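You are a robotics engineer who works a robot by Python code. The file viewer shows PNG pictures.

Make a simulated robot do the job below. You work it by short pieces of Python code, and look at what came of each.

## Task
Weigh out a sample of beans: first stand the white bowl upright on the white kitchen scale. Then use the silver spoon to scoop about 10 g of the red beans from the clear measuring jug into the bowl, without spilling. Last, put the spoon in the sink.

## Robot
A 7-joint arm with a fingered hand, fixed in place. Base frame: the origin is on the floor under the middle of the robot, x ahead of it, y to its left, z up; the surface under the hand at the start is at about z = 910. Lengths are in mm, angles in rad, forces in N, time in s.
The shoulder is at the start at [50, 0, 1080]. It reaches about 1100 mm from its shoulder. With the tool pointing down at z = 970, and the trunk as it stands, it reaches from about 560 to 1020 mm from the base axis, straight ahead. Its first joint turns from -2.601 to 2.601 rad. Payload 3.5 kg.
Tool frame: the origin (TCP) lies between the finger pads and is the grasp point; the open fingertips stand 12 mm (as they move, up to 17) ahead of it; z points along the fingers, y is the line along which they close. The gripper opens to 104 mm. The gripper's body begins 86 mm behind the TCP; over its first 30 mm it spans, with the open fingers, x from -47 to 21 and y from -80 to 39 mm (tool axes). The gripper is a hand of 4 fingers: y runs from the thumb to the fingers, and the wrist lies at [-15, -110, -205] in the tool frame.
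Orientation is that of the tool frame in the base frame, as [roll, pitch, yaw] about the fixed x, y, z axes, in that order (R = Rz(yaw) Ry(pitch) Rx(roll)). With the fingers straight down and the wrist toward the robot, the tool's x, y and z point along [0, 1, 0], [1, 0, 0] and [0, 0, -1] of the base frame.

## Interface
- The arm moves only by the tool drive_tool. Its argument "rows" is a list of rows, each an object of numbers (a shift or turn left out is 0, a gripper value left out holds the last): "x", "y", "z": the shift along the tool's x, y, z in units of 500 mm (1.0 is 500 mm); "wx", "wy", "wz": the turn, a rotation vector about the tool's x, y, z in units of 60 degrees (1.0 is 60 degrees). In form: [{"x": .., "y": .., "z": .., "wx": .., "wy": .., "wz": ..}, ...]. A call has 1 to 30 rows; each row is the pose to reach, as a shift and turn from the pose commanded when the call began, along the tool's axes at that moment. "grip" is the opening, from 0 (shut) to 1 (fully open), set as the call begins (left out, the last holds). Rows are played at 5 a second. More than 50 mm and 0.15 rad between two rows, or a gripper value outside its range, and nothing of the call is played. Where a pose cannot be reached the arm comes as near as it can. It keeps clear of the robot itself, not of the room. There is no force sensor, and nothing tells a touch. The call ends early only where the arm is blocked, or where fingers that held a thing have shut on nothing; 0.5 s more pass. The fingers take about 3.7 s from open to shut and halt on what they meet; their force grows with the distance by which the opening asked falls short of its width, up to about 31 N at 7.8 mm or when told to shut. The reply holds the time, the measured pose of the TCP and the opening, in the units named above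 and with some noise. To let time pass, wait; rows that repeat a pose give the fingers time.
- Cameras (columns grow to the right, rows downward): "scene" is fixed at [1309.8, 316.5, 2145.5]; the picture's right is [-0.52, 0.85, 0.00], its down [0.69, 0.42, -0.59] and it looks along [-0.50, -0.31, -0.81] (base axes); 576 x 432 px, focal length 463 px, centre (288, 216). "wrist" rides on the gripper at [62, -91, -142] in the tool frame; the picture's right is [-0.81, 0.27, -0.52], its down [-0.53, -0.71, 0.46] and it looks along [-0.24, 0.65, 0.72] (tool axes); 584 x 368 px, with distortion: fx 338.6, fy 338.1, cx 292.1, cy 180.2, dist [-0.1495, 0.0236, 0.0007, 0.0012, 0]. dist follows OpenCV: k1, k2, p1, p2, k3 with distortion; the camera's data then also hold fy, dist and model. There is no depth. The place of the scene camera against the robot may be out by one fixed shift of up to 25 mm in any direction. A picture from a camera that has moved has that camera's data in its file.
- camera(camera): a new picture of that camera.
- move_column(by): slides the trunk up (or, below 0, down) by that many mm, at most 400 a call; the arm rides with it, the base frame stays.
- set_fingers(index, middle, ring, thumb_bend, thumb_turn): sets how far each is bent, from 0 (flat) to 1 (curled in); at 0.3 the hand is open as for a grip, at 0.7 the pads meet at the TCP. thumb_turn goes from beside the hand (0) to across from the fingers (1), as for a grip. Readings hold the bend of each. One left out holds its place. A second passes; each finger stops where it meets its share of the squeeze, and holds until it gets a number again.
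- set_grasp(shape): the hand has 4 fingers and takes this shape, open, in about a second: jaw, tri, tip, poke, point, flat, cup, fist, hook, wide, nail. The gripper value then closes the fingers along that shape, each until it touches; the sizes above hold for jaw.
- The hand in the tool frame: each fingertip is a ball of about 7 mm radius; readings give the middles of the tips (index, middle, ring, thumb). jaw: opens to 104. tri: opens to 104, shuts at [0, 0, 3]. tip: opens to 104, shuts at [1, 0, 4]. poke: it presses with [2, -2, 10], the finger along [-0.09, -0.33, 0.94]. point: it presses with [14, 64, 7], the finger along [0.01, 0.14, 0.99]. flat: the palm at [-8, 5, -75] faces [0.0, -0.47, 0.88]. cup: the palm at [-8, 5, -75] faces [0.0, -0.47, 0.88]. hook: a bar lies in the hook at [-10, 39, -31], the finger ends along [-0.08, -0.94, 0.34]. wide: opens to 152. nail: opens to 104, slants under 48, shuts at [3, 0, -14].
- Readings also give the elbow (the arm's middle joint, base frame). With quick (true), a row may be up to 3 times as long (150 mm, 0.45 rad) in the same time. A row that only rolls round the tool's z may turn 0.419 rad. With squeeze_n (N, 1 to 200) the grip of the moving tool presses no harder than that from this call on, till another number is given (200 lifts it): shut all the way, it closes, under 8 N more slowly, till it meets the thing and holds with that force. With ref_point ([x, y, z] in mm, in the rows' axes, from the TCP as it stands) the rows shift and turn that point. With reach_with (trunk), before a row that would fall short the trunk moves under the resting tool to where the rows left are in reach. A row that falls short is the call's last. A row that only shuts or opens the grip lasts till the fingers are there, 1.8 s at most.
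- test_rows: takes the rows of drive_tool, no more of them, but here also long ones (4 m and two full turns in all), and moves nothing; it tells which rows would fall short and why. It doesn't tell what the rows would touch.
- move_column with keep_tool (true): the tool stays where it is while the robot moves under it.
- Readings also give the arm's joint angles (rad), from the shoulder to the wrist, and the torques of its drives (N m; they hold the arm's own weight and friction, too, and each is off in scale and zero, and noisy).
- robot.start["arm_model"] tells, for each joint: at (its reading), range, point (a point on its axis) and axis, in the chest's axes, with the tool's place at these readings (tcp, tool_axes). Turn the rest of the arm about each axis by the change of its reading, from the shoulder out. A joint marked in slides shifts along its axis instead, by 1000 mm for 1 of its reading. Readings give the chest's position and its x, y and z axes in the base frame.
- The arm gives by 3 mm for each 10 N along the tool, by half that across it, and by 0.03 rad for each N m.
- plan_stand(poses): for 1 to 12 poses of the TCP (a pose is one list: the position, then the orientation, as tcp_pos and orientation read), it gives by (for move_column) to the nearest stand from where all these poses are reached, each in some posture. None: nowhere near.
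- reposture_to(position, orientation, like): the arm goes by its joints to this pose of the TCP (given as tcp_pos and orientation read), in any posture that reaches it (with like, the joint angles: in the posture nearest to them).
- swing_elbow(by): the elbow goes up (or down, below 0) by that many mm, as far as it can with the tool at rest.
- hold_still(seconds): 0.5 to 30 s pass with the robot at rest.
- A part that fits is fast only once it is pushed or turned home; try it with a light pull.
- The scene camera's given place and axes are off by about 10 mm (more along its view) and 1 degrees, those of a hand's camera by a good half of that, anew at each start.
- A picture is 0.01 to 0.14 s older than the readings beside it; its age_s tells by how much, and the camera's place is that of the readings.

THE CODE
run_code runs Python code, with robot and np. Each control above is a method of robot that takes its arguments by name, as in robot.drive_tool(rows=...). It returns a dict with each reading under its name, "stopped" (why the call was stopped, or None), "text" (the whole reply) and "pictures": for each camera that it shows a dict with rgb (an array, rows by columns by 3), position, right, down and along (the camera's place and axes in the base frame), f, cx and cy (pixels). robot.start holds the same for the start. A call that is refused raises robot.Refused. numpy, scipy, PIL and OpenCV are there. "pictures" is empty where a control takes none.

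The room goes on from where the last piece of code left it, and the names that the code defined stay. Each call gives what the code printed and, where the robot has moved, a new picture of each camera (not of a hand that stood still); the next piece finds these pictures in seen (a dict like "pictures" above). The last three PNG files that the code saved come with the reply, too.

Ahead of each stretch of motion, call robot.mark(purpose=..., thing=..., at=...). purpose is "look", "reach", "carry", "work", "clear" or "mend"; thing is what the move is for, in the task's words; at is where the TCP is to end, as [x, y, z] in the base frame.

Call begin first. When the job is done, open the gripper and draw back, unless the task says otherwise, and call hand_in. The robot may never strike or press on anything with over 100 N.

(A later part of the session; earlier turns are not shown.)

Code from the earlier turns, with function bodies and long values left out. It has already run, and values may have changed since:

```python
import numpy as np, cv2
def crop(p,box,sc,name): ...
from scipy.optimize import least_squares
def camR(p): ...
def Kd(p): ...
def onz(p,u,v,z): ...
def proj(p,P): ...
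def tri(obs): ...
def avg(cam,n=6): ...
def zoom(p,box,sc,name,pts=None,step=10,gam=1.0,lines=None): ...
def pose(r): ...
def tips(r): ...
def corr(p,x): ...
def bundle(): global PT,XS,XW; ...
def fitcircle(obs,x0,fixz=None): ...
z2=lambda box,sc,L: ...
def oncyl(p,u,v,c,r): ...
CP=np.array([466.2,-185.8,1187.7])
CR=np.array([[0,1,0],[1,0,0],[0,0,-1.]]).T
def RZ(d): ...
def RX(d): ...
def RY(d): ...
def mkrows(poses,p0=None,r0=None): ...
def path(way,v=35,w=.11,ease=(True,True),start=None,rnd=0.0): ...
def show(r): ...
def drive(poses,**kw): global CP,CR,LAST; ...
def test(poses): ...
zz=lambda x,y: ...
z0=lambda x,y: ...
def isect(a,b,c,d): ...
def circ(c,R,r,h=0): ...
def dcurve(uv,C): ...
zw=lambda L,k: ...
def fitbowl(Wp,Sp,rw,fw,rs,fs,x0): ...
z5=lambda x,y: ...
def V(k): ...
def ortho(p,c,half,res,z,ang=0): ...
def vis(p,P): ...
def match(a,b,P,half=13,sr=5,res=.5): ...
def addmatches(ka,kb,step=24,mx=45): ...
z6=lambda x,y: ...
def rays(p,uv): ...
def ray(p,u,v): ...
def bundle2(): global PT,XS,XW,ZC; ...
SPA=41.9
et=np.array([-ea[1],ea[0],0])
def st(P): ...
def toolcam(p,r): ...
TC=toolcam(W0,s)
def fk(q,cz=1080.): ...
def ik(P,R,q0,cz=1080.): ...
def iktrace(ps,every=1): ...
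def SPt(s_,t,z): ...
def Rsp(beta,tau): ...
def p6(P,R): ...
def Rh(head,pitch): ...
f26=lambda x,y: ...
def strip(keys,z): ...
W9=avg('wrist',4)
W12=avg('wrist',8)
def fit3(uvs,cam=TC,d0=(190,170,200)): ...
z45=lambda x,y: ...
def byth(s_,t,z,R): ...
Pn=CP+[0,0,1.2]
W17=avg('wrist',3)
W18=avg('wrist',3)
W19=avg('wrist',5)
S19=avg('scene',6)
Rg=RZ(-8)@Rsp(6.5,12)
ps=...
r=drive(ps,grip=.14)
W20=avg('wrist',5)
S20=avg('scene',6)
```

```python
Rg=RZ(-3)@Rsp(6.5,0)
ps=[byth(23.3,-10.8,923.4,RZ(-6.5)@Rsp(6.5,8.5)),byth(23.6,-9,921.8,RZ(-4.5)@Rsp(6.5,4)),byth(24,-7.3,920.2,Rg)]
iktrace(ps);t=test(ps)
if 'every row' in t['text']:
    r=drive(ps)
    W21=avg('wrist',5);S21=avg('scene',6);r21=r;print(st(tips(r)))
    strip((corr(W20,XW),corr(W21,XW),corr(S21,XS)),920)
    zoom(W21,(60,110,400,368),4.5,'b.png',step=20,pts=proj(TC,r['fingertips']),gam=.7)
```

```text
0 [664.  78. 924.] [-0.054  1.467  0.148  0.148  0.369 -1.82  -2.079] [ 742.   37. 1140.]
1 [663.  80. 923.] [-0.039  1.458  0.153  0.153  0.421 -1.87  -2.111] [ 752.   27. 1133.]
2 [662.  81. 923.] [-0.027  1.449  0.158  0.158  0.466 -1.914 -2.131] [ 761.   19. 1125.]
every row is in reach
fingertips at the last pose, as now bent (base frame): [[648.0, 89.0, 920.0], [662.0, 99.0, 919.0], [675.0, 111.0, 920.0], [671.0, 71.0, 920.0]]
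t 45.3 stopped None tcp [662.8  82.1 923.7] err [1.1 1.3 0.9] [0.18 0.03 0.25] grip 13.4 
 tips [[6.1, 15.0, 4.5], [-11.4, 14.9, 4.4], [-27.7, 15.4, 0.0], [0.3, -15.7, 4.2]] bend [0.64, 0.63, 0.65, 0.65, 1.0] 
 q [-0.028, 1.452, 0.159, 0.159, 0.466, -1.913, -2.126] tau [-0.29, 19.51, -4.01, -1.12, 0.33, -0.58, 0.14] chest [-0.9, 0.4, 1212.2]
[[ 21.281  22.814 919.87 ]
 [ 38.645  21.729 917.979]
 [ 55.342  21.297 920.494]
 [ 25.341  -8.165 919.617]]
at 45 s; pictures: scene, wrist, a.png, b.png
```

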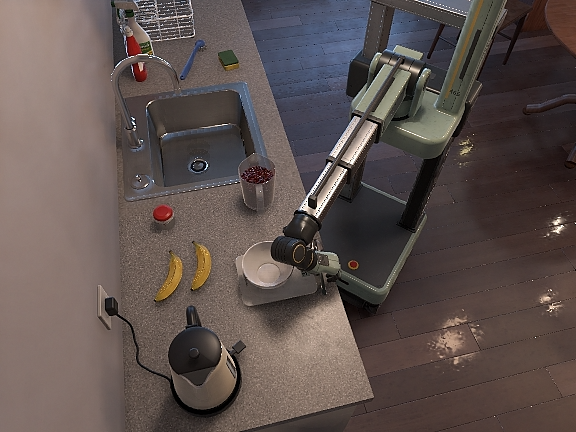

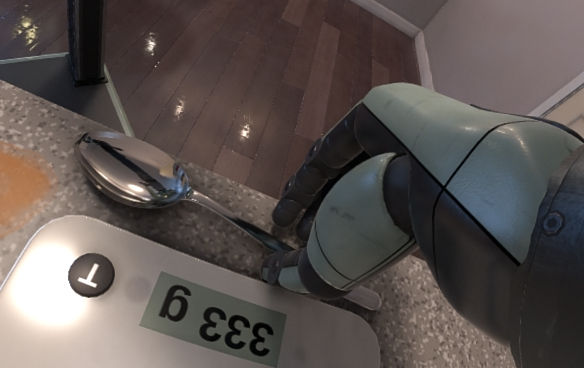

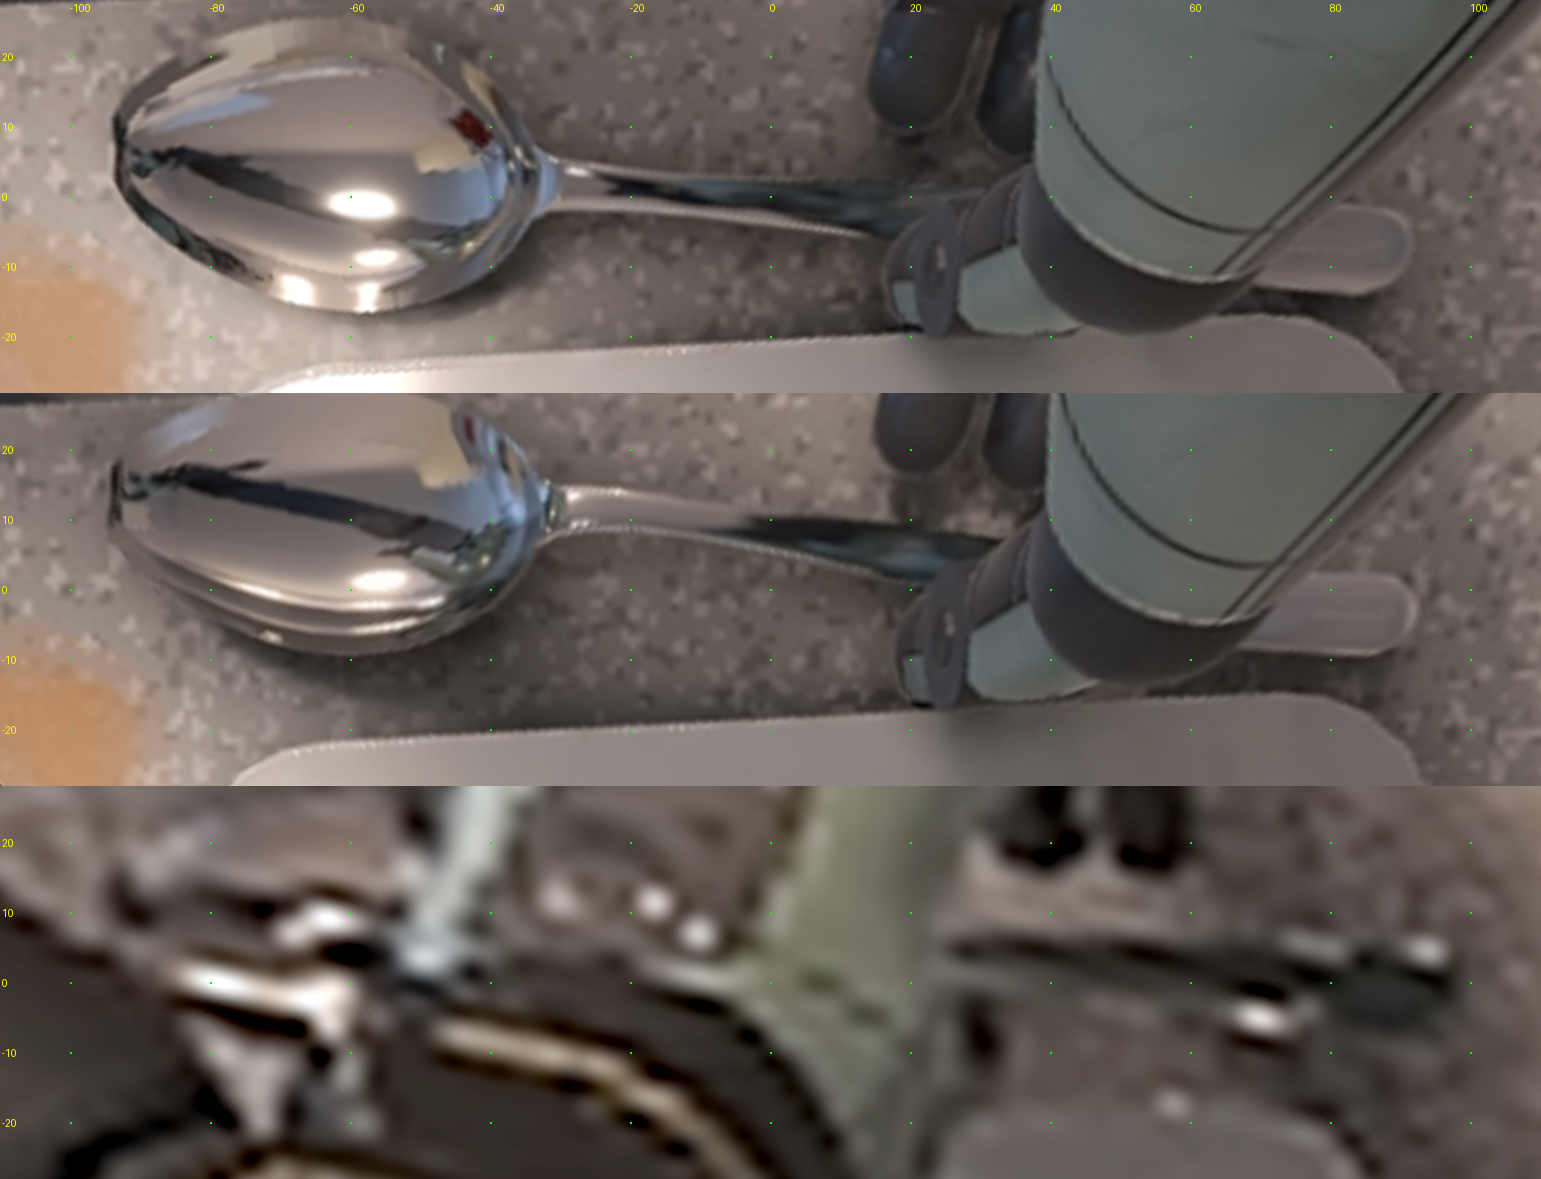

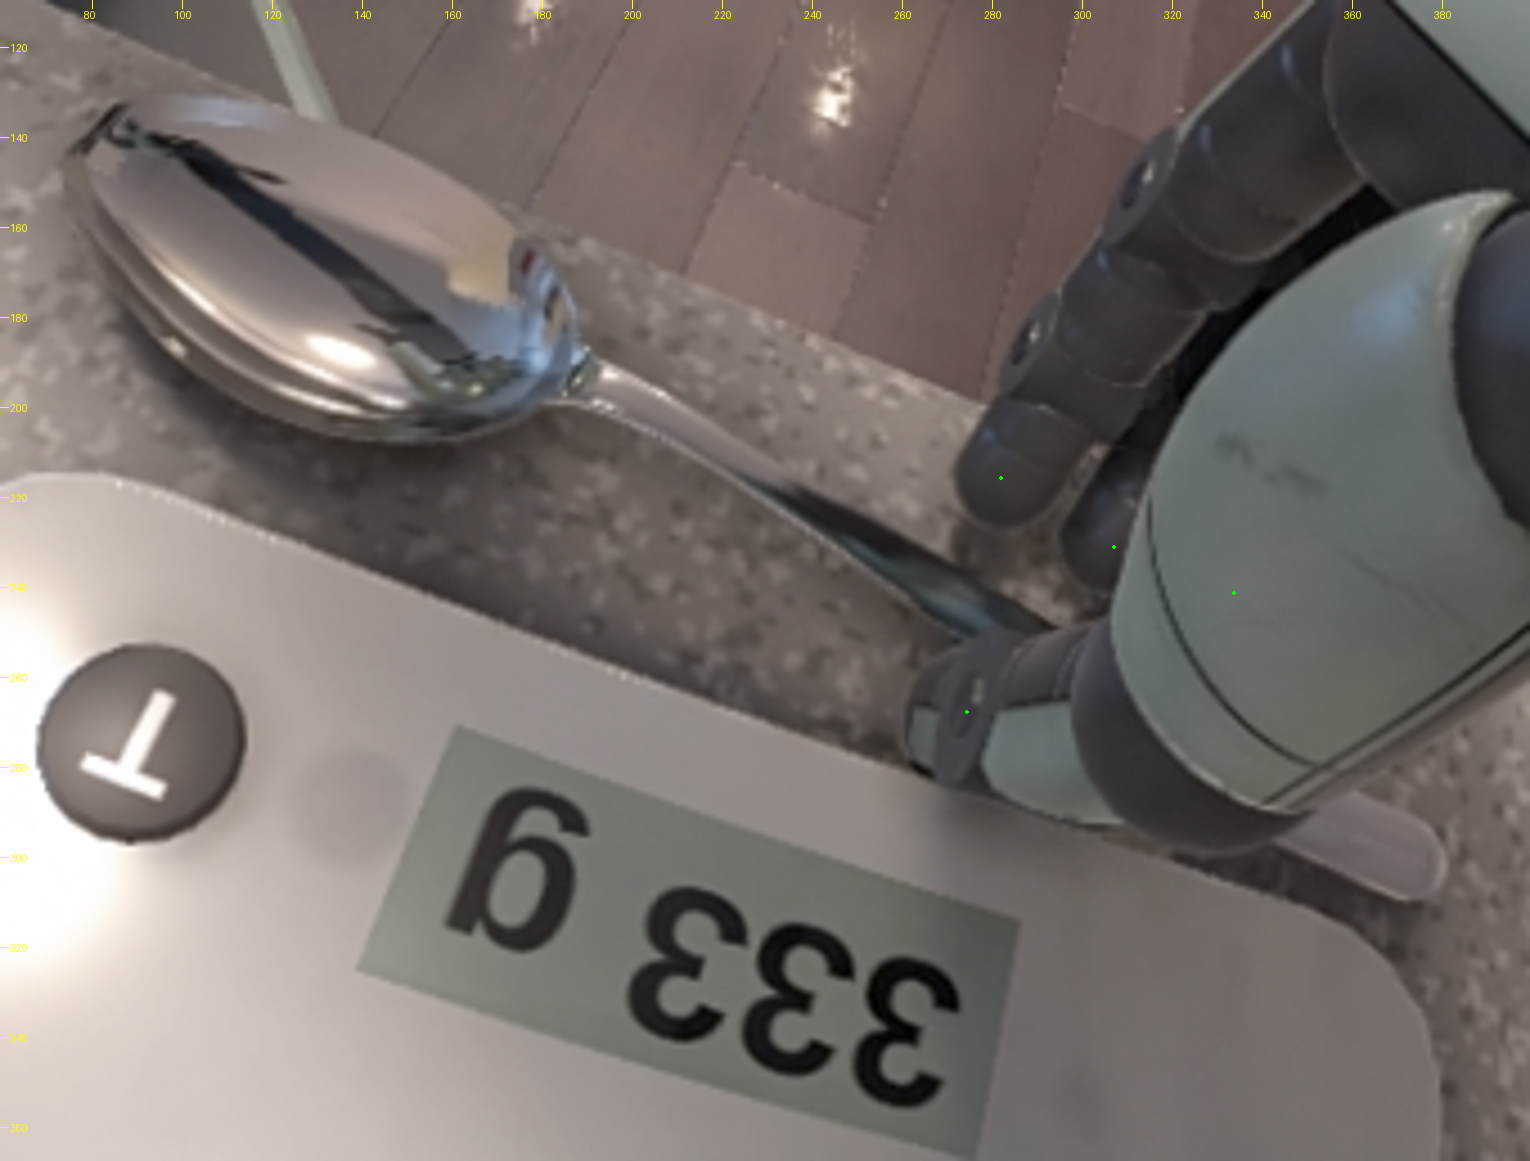

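```python
from scipy.interpolate import PchipInterpolator as PI
UK=np.array([0,3,10,20,32,44,54,60,64,72,85,110,135,160,178,185,188.5])
H0=np.array([4,8,13,17.5,19.5,18,13,6.5,3,2.5,2.8,3.8,5,5.5,5.3,4,1.])
W0_=np.array([13,12.8,12.3,12,12,13,14,15.3,16,15.7,14,11,8,4.5,2.5,2.2,2])
UU=np.r_[np.linspace(0,72,60),np.linspace(75,178,25),np.linspace(180,188.5,8)]
def edges(h,w):
    hh,ww=PI(UK,h)(UU),PI(UK,w)(UU);return np.c_[UU,hh,ww],np.c_[UU,-hh,ww]
Z45=lambda L:z2((60,110),4.5,L)
def fromstrip(k,row,L): return [proj(V(k),SPt((x-770)/7,(196.5+393*row-y)/7,920))[0] for x,y in L]
D={}
D['9']=(corr(W9,XW),'a',Z45([(165,172),(230,163),(330,170),(430,200),(520,250),(580,305),(612,360),(628,397),(680,412),(760,468),(850,520),(950,573),(1050,628),(1400,810),(1480,848)]),Z45([(122,218),(124,260),(155,325),(215,395),(290,448),(370,478),(450,486),(530,472),(600,443),(690,462),(770,508),(870,572),(965,638),(1450,911),(1330,858)]),Z45([(143,195),(1492,882)]))
D['20']=(corr(W20,XW),'b',Z45([(88,157),(150,127),(250,121),(350,140),(440,185),(510,255),(548,330),(566,392),(620,425),(720,478),(850,532),(1000,597),(1425,768)]),Z45([(48,225),(55,290),(105,370),(180,445),(280,495),(380,510),(460,493),(530,462),(620,484),(720,531),(820,582),(905,626),(1415,863),(1320,825)]),Z45([(68,191),(1461,820)]))
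D['21']=(corr(W21,XW),'c',Z45([(118,104),(200,95),(300,110),(400,152),(490,212),(555,270),(578,325),(592,362),(660,385),(760,463),(860,520),(960,573),(1050,625),(1400,812)]),Z45([(63,160),(70,210),(115,290),(190,372),(280,422),(380,445),(470,437),(555,404),(620,416),(700,457),(800,523),(890,592),(960,638),(1400,900),(1290,848)]),Z45([(90,132),(1447,862)]))
D['1']=(V('W1'),'a',fromstrip('W1',1,[(350,459),(420,474),(480,510),(540,562),(700,567),(900,553),(1100,541),(1300,535)]),fromstrip('W1',1,[(330,740),(420,725),(480,685),(545,615),(700,602),(900,608),(1100,616),(1300,614)]),None)
D['0']=(V('W0'),'a',fromstrip('W0',0,[(170,125),(250,85),(340,68)]),fromstrip('W0',0,[(170,275),(260,322),(360,340)]),fromstrip('W0',0,[(127,192),(1385,187)]))
D['8']=(V('W8'),'a',fromstrip('W8',3,[(103,1345),(180,1290),(270,1263),(380,1257),(470,1278),(520,1320),(620,1328),(770,1336),(950,1345)]),fromstrip('W8',3,[(95,1398),(160,1457),(260,1495),(370,1498),(460,1455),(520,1390),(620,1368),(770,1378),(930,1392)]),fromstrip('W8',3,[(99,1371),(1414,1385)]))
D['12']=(corr(W12,XW),'d',[],z2((105,145),9,[(200,184),(300,254),(400,316),(520,369),(650,416),(780,455),(890,483),(980,492),(1100,540),(1250,640),(1400,745)])+z2((240,190),8,[(830,765),(1000,858),(1170,925)]),z2((105,145),9,[(142,158)])+z2((240,190),8,[(1334,971)]))
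def spose(x): return SPt(x[0],x[1],x[2]),RZ(SPA+x[3])@RY(x[4])@RX(-x[5])
def sres(cam,P,R,far,near,ends,h,w):
    A,B=edges(h,w);o=[]
    if len(far):o.append(dcurve(far,proj(cam,P+A@R.T)))
    if len(near):o.append(dcurve(near,proj(cam,P+B@R.T)))
    if ends:o.append((proj(cam,P+np.array([[0,0,w[0]],[188.5,0,w[-1]]])@R.T)-ends).ravel()*.6)
    return np.concatenate(o)
n=len(UK)
X0={'a':[-94.3,-3,910.5,0,0,15],'b':[-93,8,910.5,-3,0,-12],'c':[-92,10,910.5,-3,0,7],'d':[-88,0,918,-2,-16,65]}
def res(x):
    h,w=x[:n],x[n:2*n];X=dict(zip('abcd',x[2*n:].reshape(4,6)))
    o=[sres(c,*spose(X[k]),f,ne,e,h,w)/.7 for c,k,f,ne,e in D.values()]
    o+=[(h-H0)/2,(w-W0_)/2.5,np.diff(w-W0_)/.7]+[[(X[k][2]-910.5)/1.,X[k][4]/.5] for k in 'abc']
    return np.concatenate(o)
o=least_squares(res,np.r_[H0,W0_,np.array([X0[k] for k in 'abcd']).ravel()],max_nfev=40)
HS,WS=o.x[:n],o.x[n:2*n];print(o.cost,len(o.fun));print(HS.round(1));print(WS.round(1));XX=o.x[2*n:].reshape(4,6);print(XX.round(1))
P,R=spose(XX[2]);p,Rt=pose(r21)
for u in (112,118,129,146):
    print(u,((P+np.array([[u,sg*PI(UK,HS)(u),PI(UK,WS)(u)] for sg in(1,-1)])@R.T-p)@Rt).round(1).tolist())
```

```text
80.31125986434371 220
[ 3.7  8.5 13.2 18.1 19.9 17.7 12.1  4.8  2.8  2.8  2.3  3.9  4.3  6.3  5.6  6.3  0.6]
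[13.1 13.2 13.  12.3 11.4 11.8 13.4 14.9 16.5 17.1 14.8 10.7  6.9  3.   2.7  3.   3.8]
[[-95.2  -4.3 910.5   1.5   0.1  14. ]
 [-92.8   9.1 909.6  -4.4  -0.3 -15.5]
 [-92.4   9.3 911.6  -3.1   0.3   3.4]
 [-90.   -2.3 921.5  -1.3 -14.6  68.8]]
112 [[6.9, 0.0, 3.3], [6.9, -7.8, 2.9]]
118 [[0.9, 0.1, 3.6], [0.9, -8.0, 3.1]]
129 [[-10.3, 0.1, 4.0], [-10.2, -8.1, 3.6]]
146 [[-27.5, 1.1, 5.2], [-27.5, -9.3, 4.7]]
at 45 s; pictures: none, as the robot has not moved
```

```python
r=robot.set_fingers(index=.735,middle=.72,ring=.695,thumb_bend=.675);LAST=r;show(r)
W22=avg('wrist',4);r22=r
zoom(W22,(60,110,400,368),4.5,'b.png',step=20,pts=proj(TC,r['fingertips']),gam=.7)
```

```text
t 46.7 stopped None tcp [663.5  84.1 923.6] err [1.8 3.3 0.8] [ 0.19 -0.03  0.13] grip 6.2 
 tips [[6.1, 3.9, 1.9], [-10.7, 5.8, 0.7], [-28.4, 9.1, 0.3], [-1.4, -16.4, 3.7]] bend [0.72, 0.71, 0.69, 0.65, 1.0] 
 q [-0.028, 1.45, 0.159, 0.159, 0.468, -1.913, -2.128] tau [-0.71, 20.68, -5.43, -2.26, 0.52, -0.76, 0.05] chest [-0.6, 0.4, 1212.2]
at 47 s; pictures: scene, wrist, b.png
```

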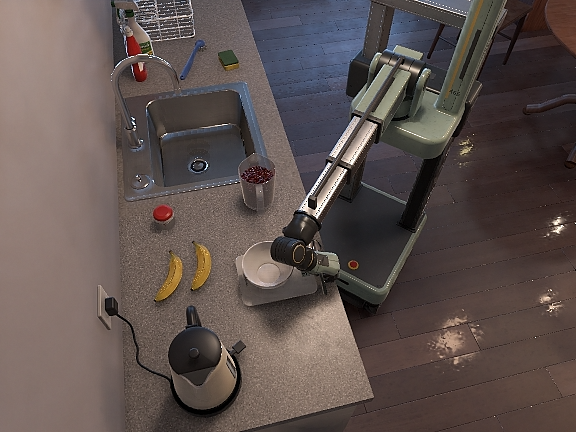

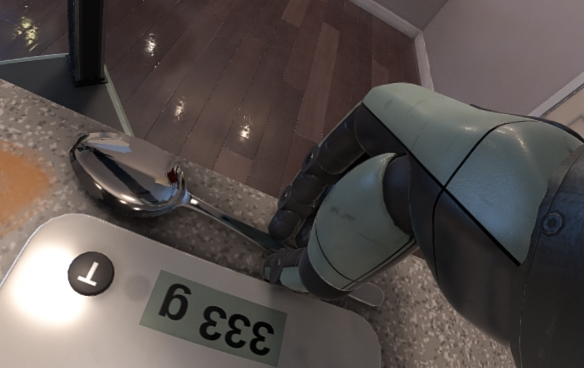

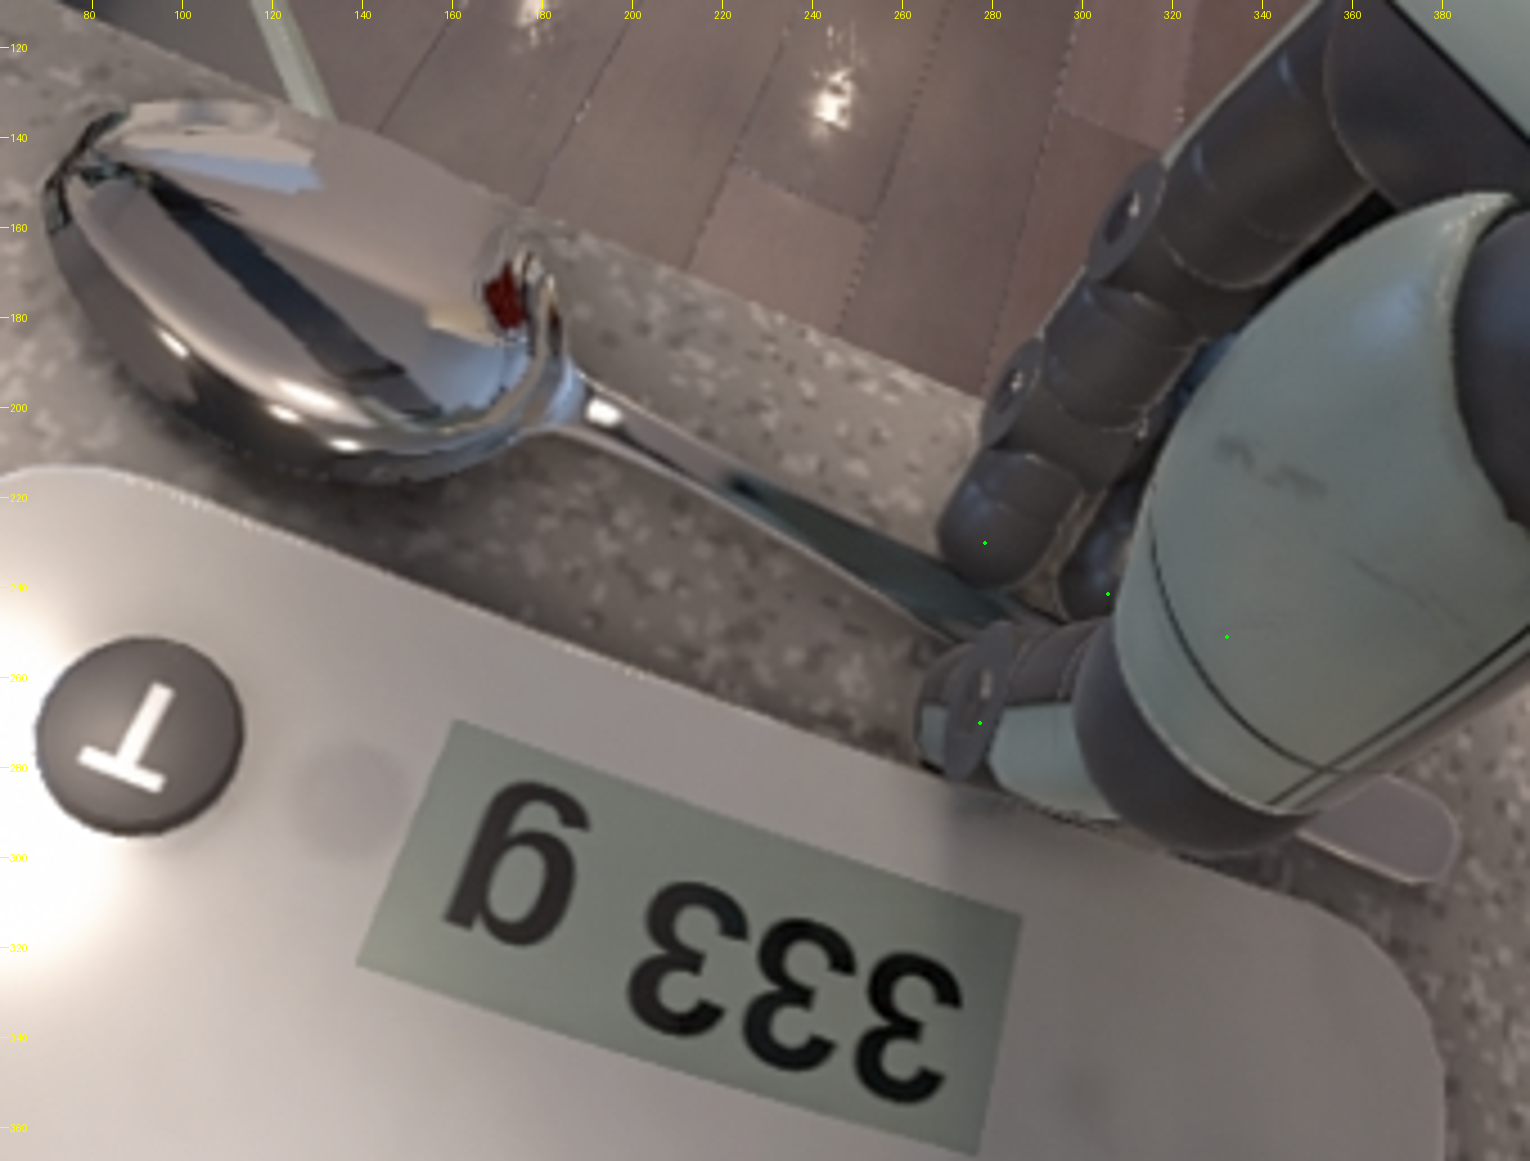

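```python
robot.mark(purpose='carry',thing='silver spoon',at=[480,-275,1150])
P0=CP.copy()
r=drive([(P0+[0,0,h]+et*dt,RZ(-3)@Rsp(6.5,ta)) for h,dt,ta in [(3,0,0),(8,0,1),(15,0,3),(21,-1,5),(24,-2,6)]])
W23=avg('wrist',4);r23=r
zoom(W23,(60,110,400,368),4.5,'b.png',step=20,pts=proj(TC,r['fingertips']),gam=.7)
```

```text
t 48.1 stopped None tcp [664.9  80.7 948.2] err [1.8 1.4 1.4] [0.08 0.17 0.23] grip 0.1 
 tips [[4.9, -0.8, -0.4], [-11.5, 3.6, -1.4], [-28.4, 9.1, 0.3], [-0.2, -12.8, 3.5]] bend [0.73, 0.73, 0.69, 0.68, 1.0] 
 q [-0.051, 1.496, 0.152, 0.152, 0.389, -1.894, -2.114] tau [-1.74, 20.78, -4.06, -2.35, 0.43, -0.67, 0.16] chest [-0.6, 0.4, 1212.2]
at 48 s; pictures: scene, wrist, b.png
```

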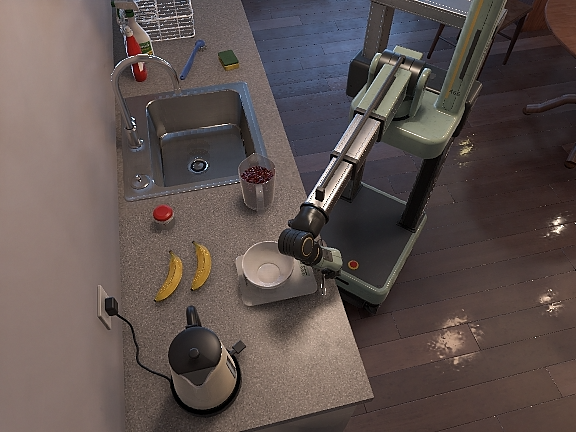

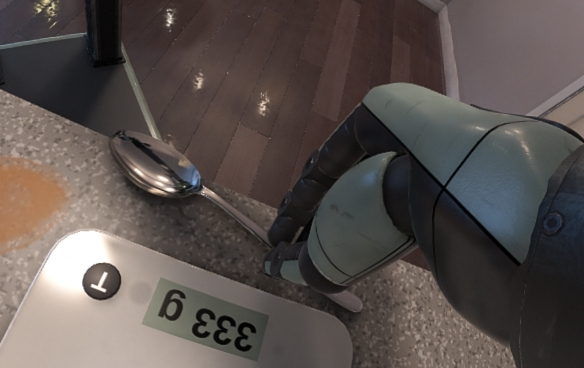

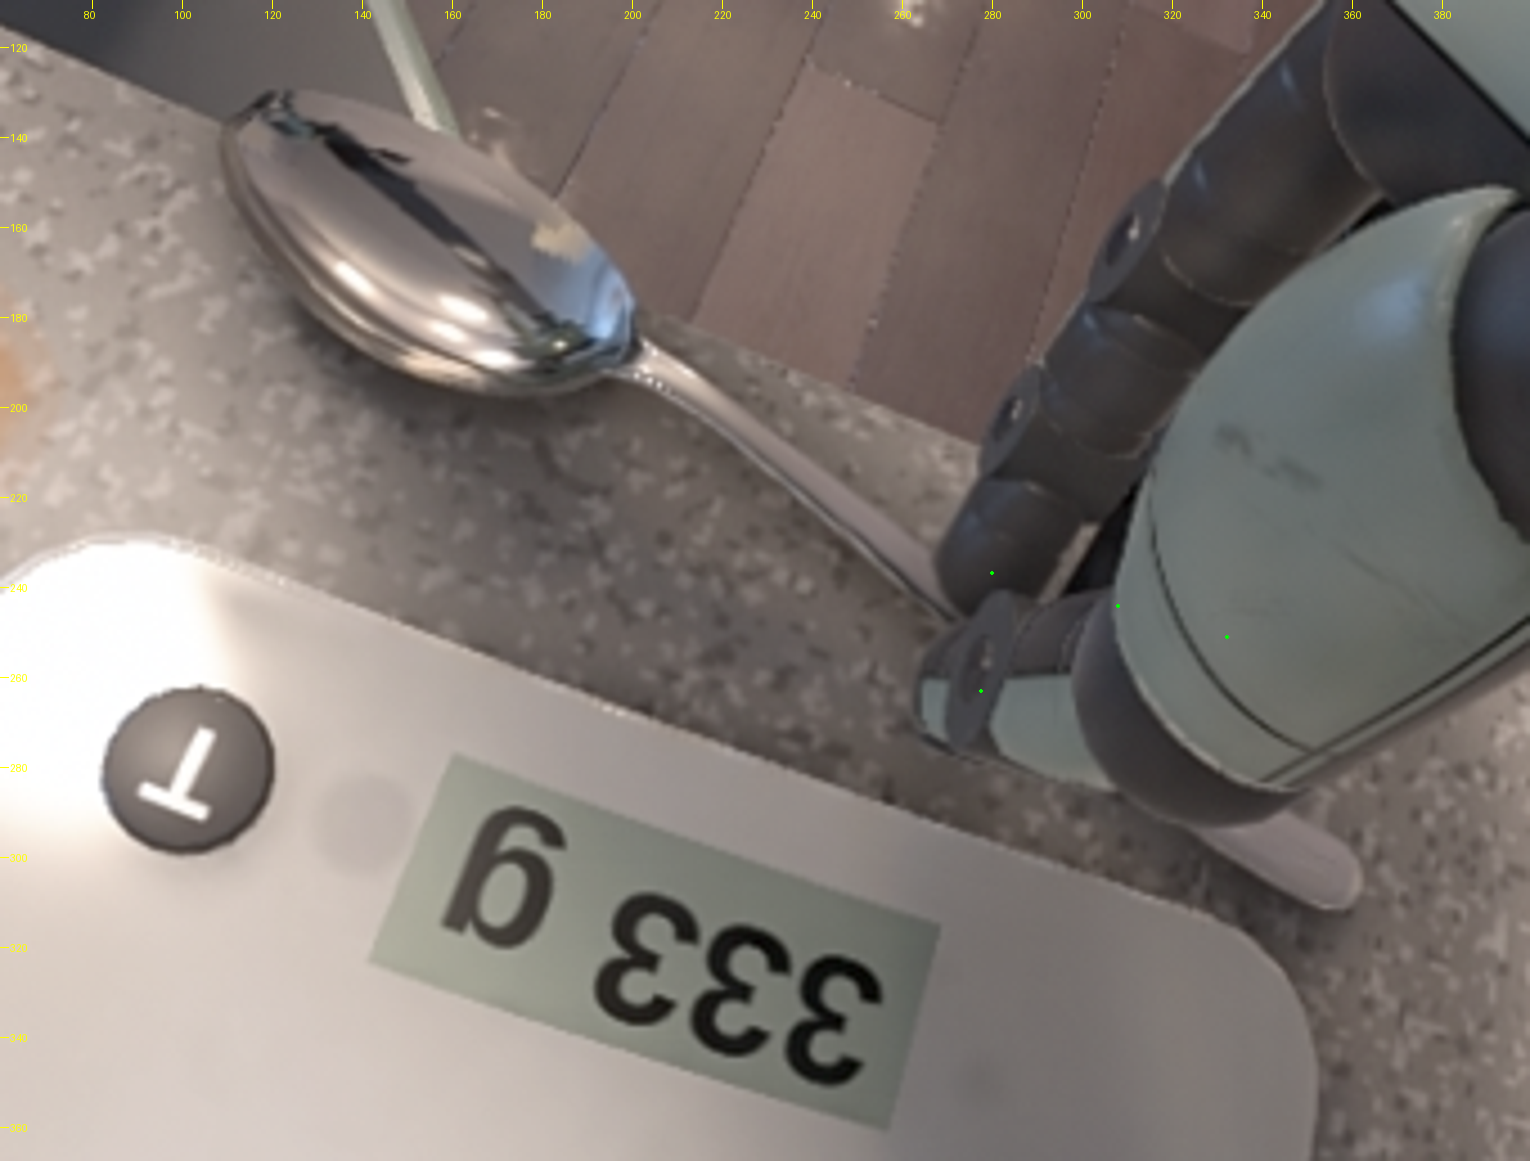

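```python
def fitspoon(cam,far,near,ends,x0,table=True):
    def res(x):
        o=[sres(cam,*spose(x),far,near,ends,HS,WS)/.7]
        if table:o.append([(x[2]-910.5)/.7,x[4]/.4])
        return np.concatenate(o)
    o=least_squares(res,x0);print(o.x.round(1),o.cost)
    P,R=spose(o.x);print(st(P+np.array([[u,0,PI(UK,WS)(u)] for u in (0,32,64,110,135,188)])@R.T).round(1).tolist());return o.x
x23=fitspoon(corr(W23,XW),Z45([(272,92),(350,98),(440,130),(520,180),(590,245),(628,300),(640,340),(700,380),(800,457),(900,535),(1340,843)]),Z45([(222,135),(225,185),(260,255),(330,330),(410,378),(510,397),(590,381),(680,405),(780,485),(880,565),(950,620),(1210,840),(1320,908)]),Z45([(247,112),(1360,890)]),[-92,15,910.5,-7,0,14])
S23=avg('scene',6)
print([st(onz(V('S0'),*a,910.5)).round(1) for a in [(372,397),(313,216)]],[st(onz(corr(W23,XW),*a,910.5)).round(1) for a in Z45([(10,32),(960,438)])])
zoom(S23,(230,190,380,340),7,'b.png')
```

```text
[-89.3  25.6 910.8  -9.    0.1  14.6] 10.147153316008017
[[-88.8, 28.8, 923.5], [-57.2, 23.4, 921.8], [-25.4, 19.6, 926.8], [19.8, 11.0, 921.1], [44.3, 6.1, 917.4], [96.5, -3.0, 914.2]]
[array([395.4,  55.6, 910.5]), array([-187.7,   27.1,  910.5])] [array([-127.9,   30.8,  910.5]), array([ 19.6,  38.7, 910.5])]
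at 48 s; pictures: b.png
```

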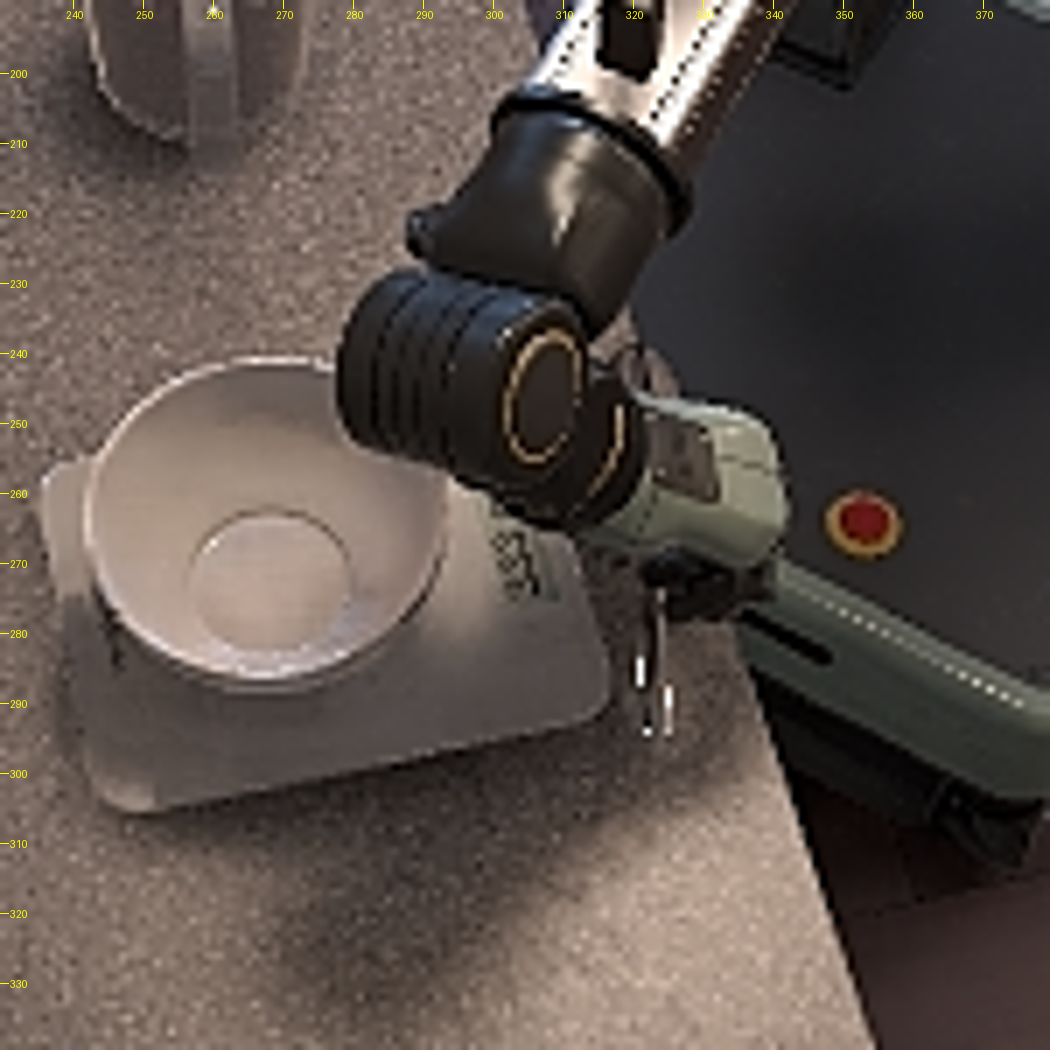

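```python
TH=np.array([-0.1,-12.3,3.2])
Rd=RZ(-9)@Rsp(0,2)
robot.mark(purpose='mend',thing='silver spoon',at=[float(v) for v in byth(230,-18,918.6,Rd)[0]])
ps=path([byth(75.5,-.5,934,Rd),byth(75.5,-.5,924,Rd)],v=14,rnd=.7)+[byth(75.5,-.5,920.7,Rd),byth(75.5,-.5,918.6,Rd)]
r=drive(ps);print(st(tips(r)))
W24=avg('wrist',2)
r=drive(path([byth(135,-1.5,918.6,Rd)],v=12));print(st(tips(r)))
W25=avg('wrist',2);S25=avg('scene',3)
zoom(np.vstack([W24['rgb'],W25['rgb']]),(0,0,584,736),2,'a.png',step=50,gam=.8)
zoom(S25,(230,210,380,360),7,'b.png')
```

```text
t 50.4 stopped None tcp [698.6 119.5 923.1] err [1.2 0.6 1.7] [0.27 0.23 0.03] grip 0.1 
 tips [[4.9, -0.8, -0.4], [-11.5, 3.6, -1.4], [-28.4, 9.1, 0.3], [-0.1, -12.9, 3.1]] bend [0.73, 0.73, 0.69, 0.66, 1.0] 
 q [-0.058, 1.461, 0.162, 0.162, 0.527, -1.763, -2.063] tau [-1.14, 18.34, -5.27, -3.3, 0.5, -0.49, 0.08] chest [-0.7, 0.3, 1212.2]
[[ 73.663  11.406 923.551]
 [ 90.559  13.211 924.31 ]
 [108.094  15.919 922.326]
 [ 76.668  -1.455 920.513]]
t 53.0 stopped None tcp [742.5 158.  921.3] err [ 0.1  0.1 -0.1] [-0.08  0.06  0.09] grip 0.1 
 tips [[4.9, -0.8, -0.4], [-11.5, 3.6, -1.4], [-28.4, 9.1, 0.3], [-1.2, -12.2, 1.9]] bend [0.73, 0.73, 0.69, 0.65, 1.0] 
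 q [-0.105, 1.464, 0.185, 0.185, 0.546, -1.745, -2.021] tau [-1.12, 21.95, -4.64, -1.87, 0.63, -0.51, 0.01] chest [-0.6, 0.4, 1212.2]
[[132.048  10.747 921.732]
 [148.943  12.53  922.567]
 [166.488  15.231 920.666]
 [136.256  -1.544 919.81 ]]
at 53 s; pictures: scene, wrist, a.png, b.png
```

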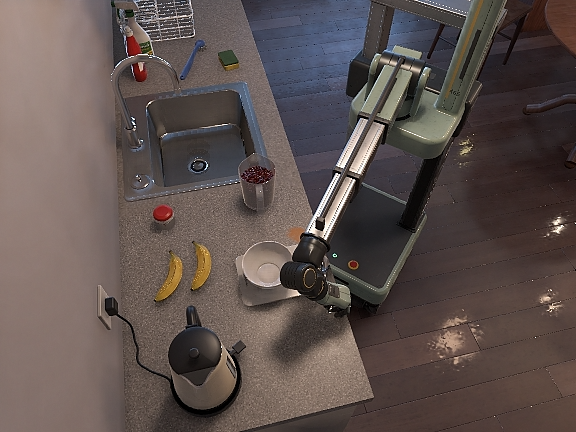

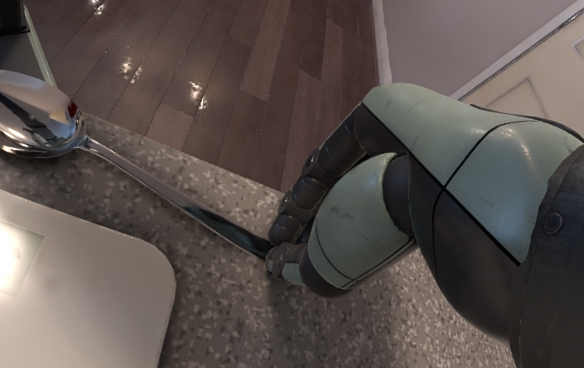

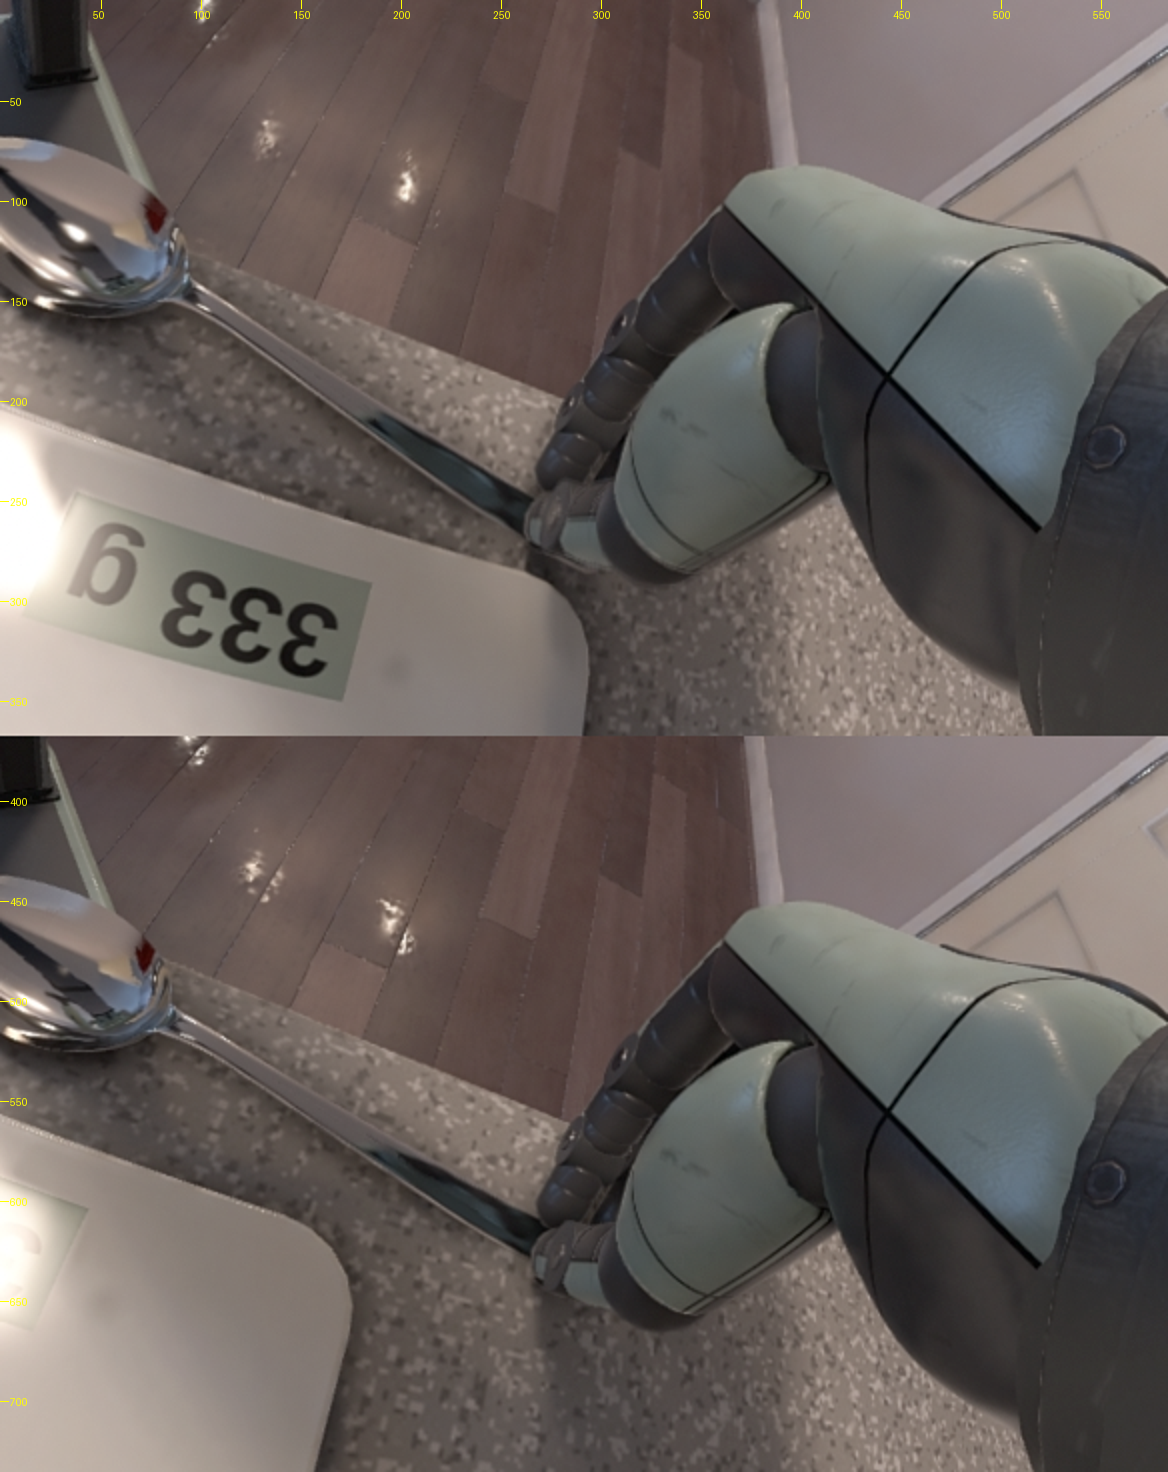

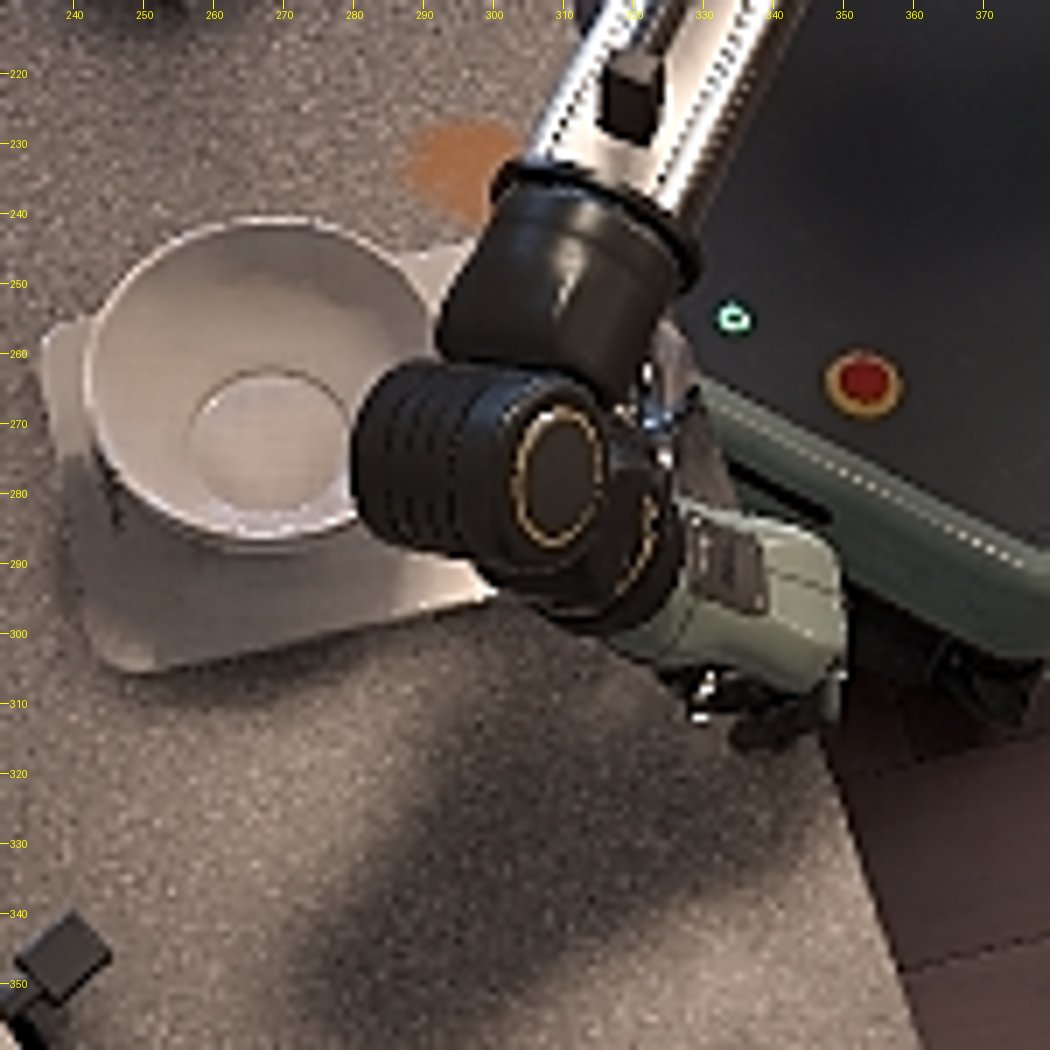

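```python
r=drive(path([byth(175,-7,918.6,Rd),byth(222,-17,918.6,Rd)],v=14,rnd=1));print(st(tips(r)))
W26=avg('wrist',2)
Rn=RZ(-9)@Rsp(4,0)
r=drive(path([(CP+[0,0,14],CR),(SPt(175,-9,950),Rn)],v=16,rnd=.7))
r=robot.set_grasp(shape='nail');LAST=r;show(r)
W27=avg('wrist',4);S27=avg('scene',4);r27=r
zoom(np.vstack([W26['rgb'],W27['rgb']]),(0,0,584,736),2,'a.png',step=50,gam=.8)
zoom(W27,(60,110,400,368),4.5,'b.png',step=20,pts=proj(TC,r['fingertips']),gam=.7)
```

```text
t 55.5 stopped None tcp [818.2 205.6 922.4] err [0.7 1.1 1. ] [-0.08  0.17  0.09] grip 0.4 
 tips [[4.9, -0.8, -0.4], [-11.5, 3.6, -1.4], [-28.4, 9.1, 0.3], [0.0, -14.3, 2.7]] bend [0.73, 0.73, 0.69, 0.65, 1.0] 
 q [-0.15, 1.475, 0.225, 0.225, 0.559, -1.731, -1.976] tau [-0.71, 23.79, -4.33, -2.17, 0.64, -0.36, 0.09] chest [-0.5, 0.5, 1212.1]
[[220.182  -4.379 922.841]
 [237.079  -2.596 923.644]
 [254.62    0.106 921.709]
 [222.864 -18.578 920.182]]
t 57.4 stopped None tcp [787.4 170.8 950.1] err [3.4 2.1 0.1] [ 0.26 -0.22 -0.02] grip 0.4 
 tips [[5.3, 0.7, 0.0], [-11.5, 3.6, -1.4], [-28.4, 9.1, 0.3], [0.5, -12.2, 3.0]] bend [0.73, 0.73, 0.69, 0.67, 1.0] 
 q [-0.113, 1.501, 0.213, 0.213, 0.559, -1.831, -1.958] tau [-0.44, 24.6, -2.98, -1.0, 0.62, -0.65, 0.11] chest [-0.4, 0.4, 1212.2]
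t 58.3 stopped None tcp [787.6 170.7 949.9] err [ 3.6  2.  -0.1] [ 0.26 -0.1  -0.02] grip 92.2 
 tips [[-0.5, 56.1, 3.2], [-9.0, -5.1, -44.6], [-24.7, -7.0, -52.4], [-0.1, -57.8, 2.5]] bend [0.33, 0.91, 0.94, 0.34, 0.98] 
 q [-0.113, 1.501, 0.213, 0.213, 0.559, -1.831, -1.957] tau [-0.36, 24.24, -3.22, -1.58, 0.57, -0.65, 0.09] chest [-0.4, 0.5, 1212.2]
at 63 s; pictures: scene, wrist, a.png, b.png
```

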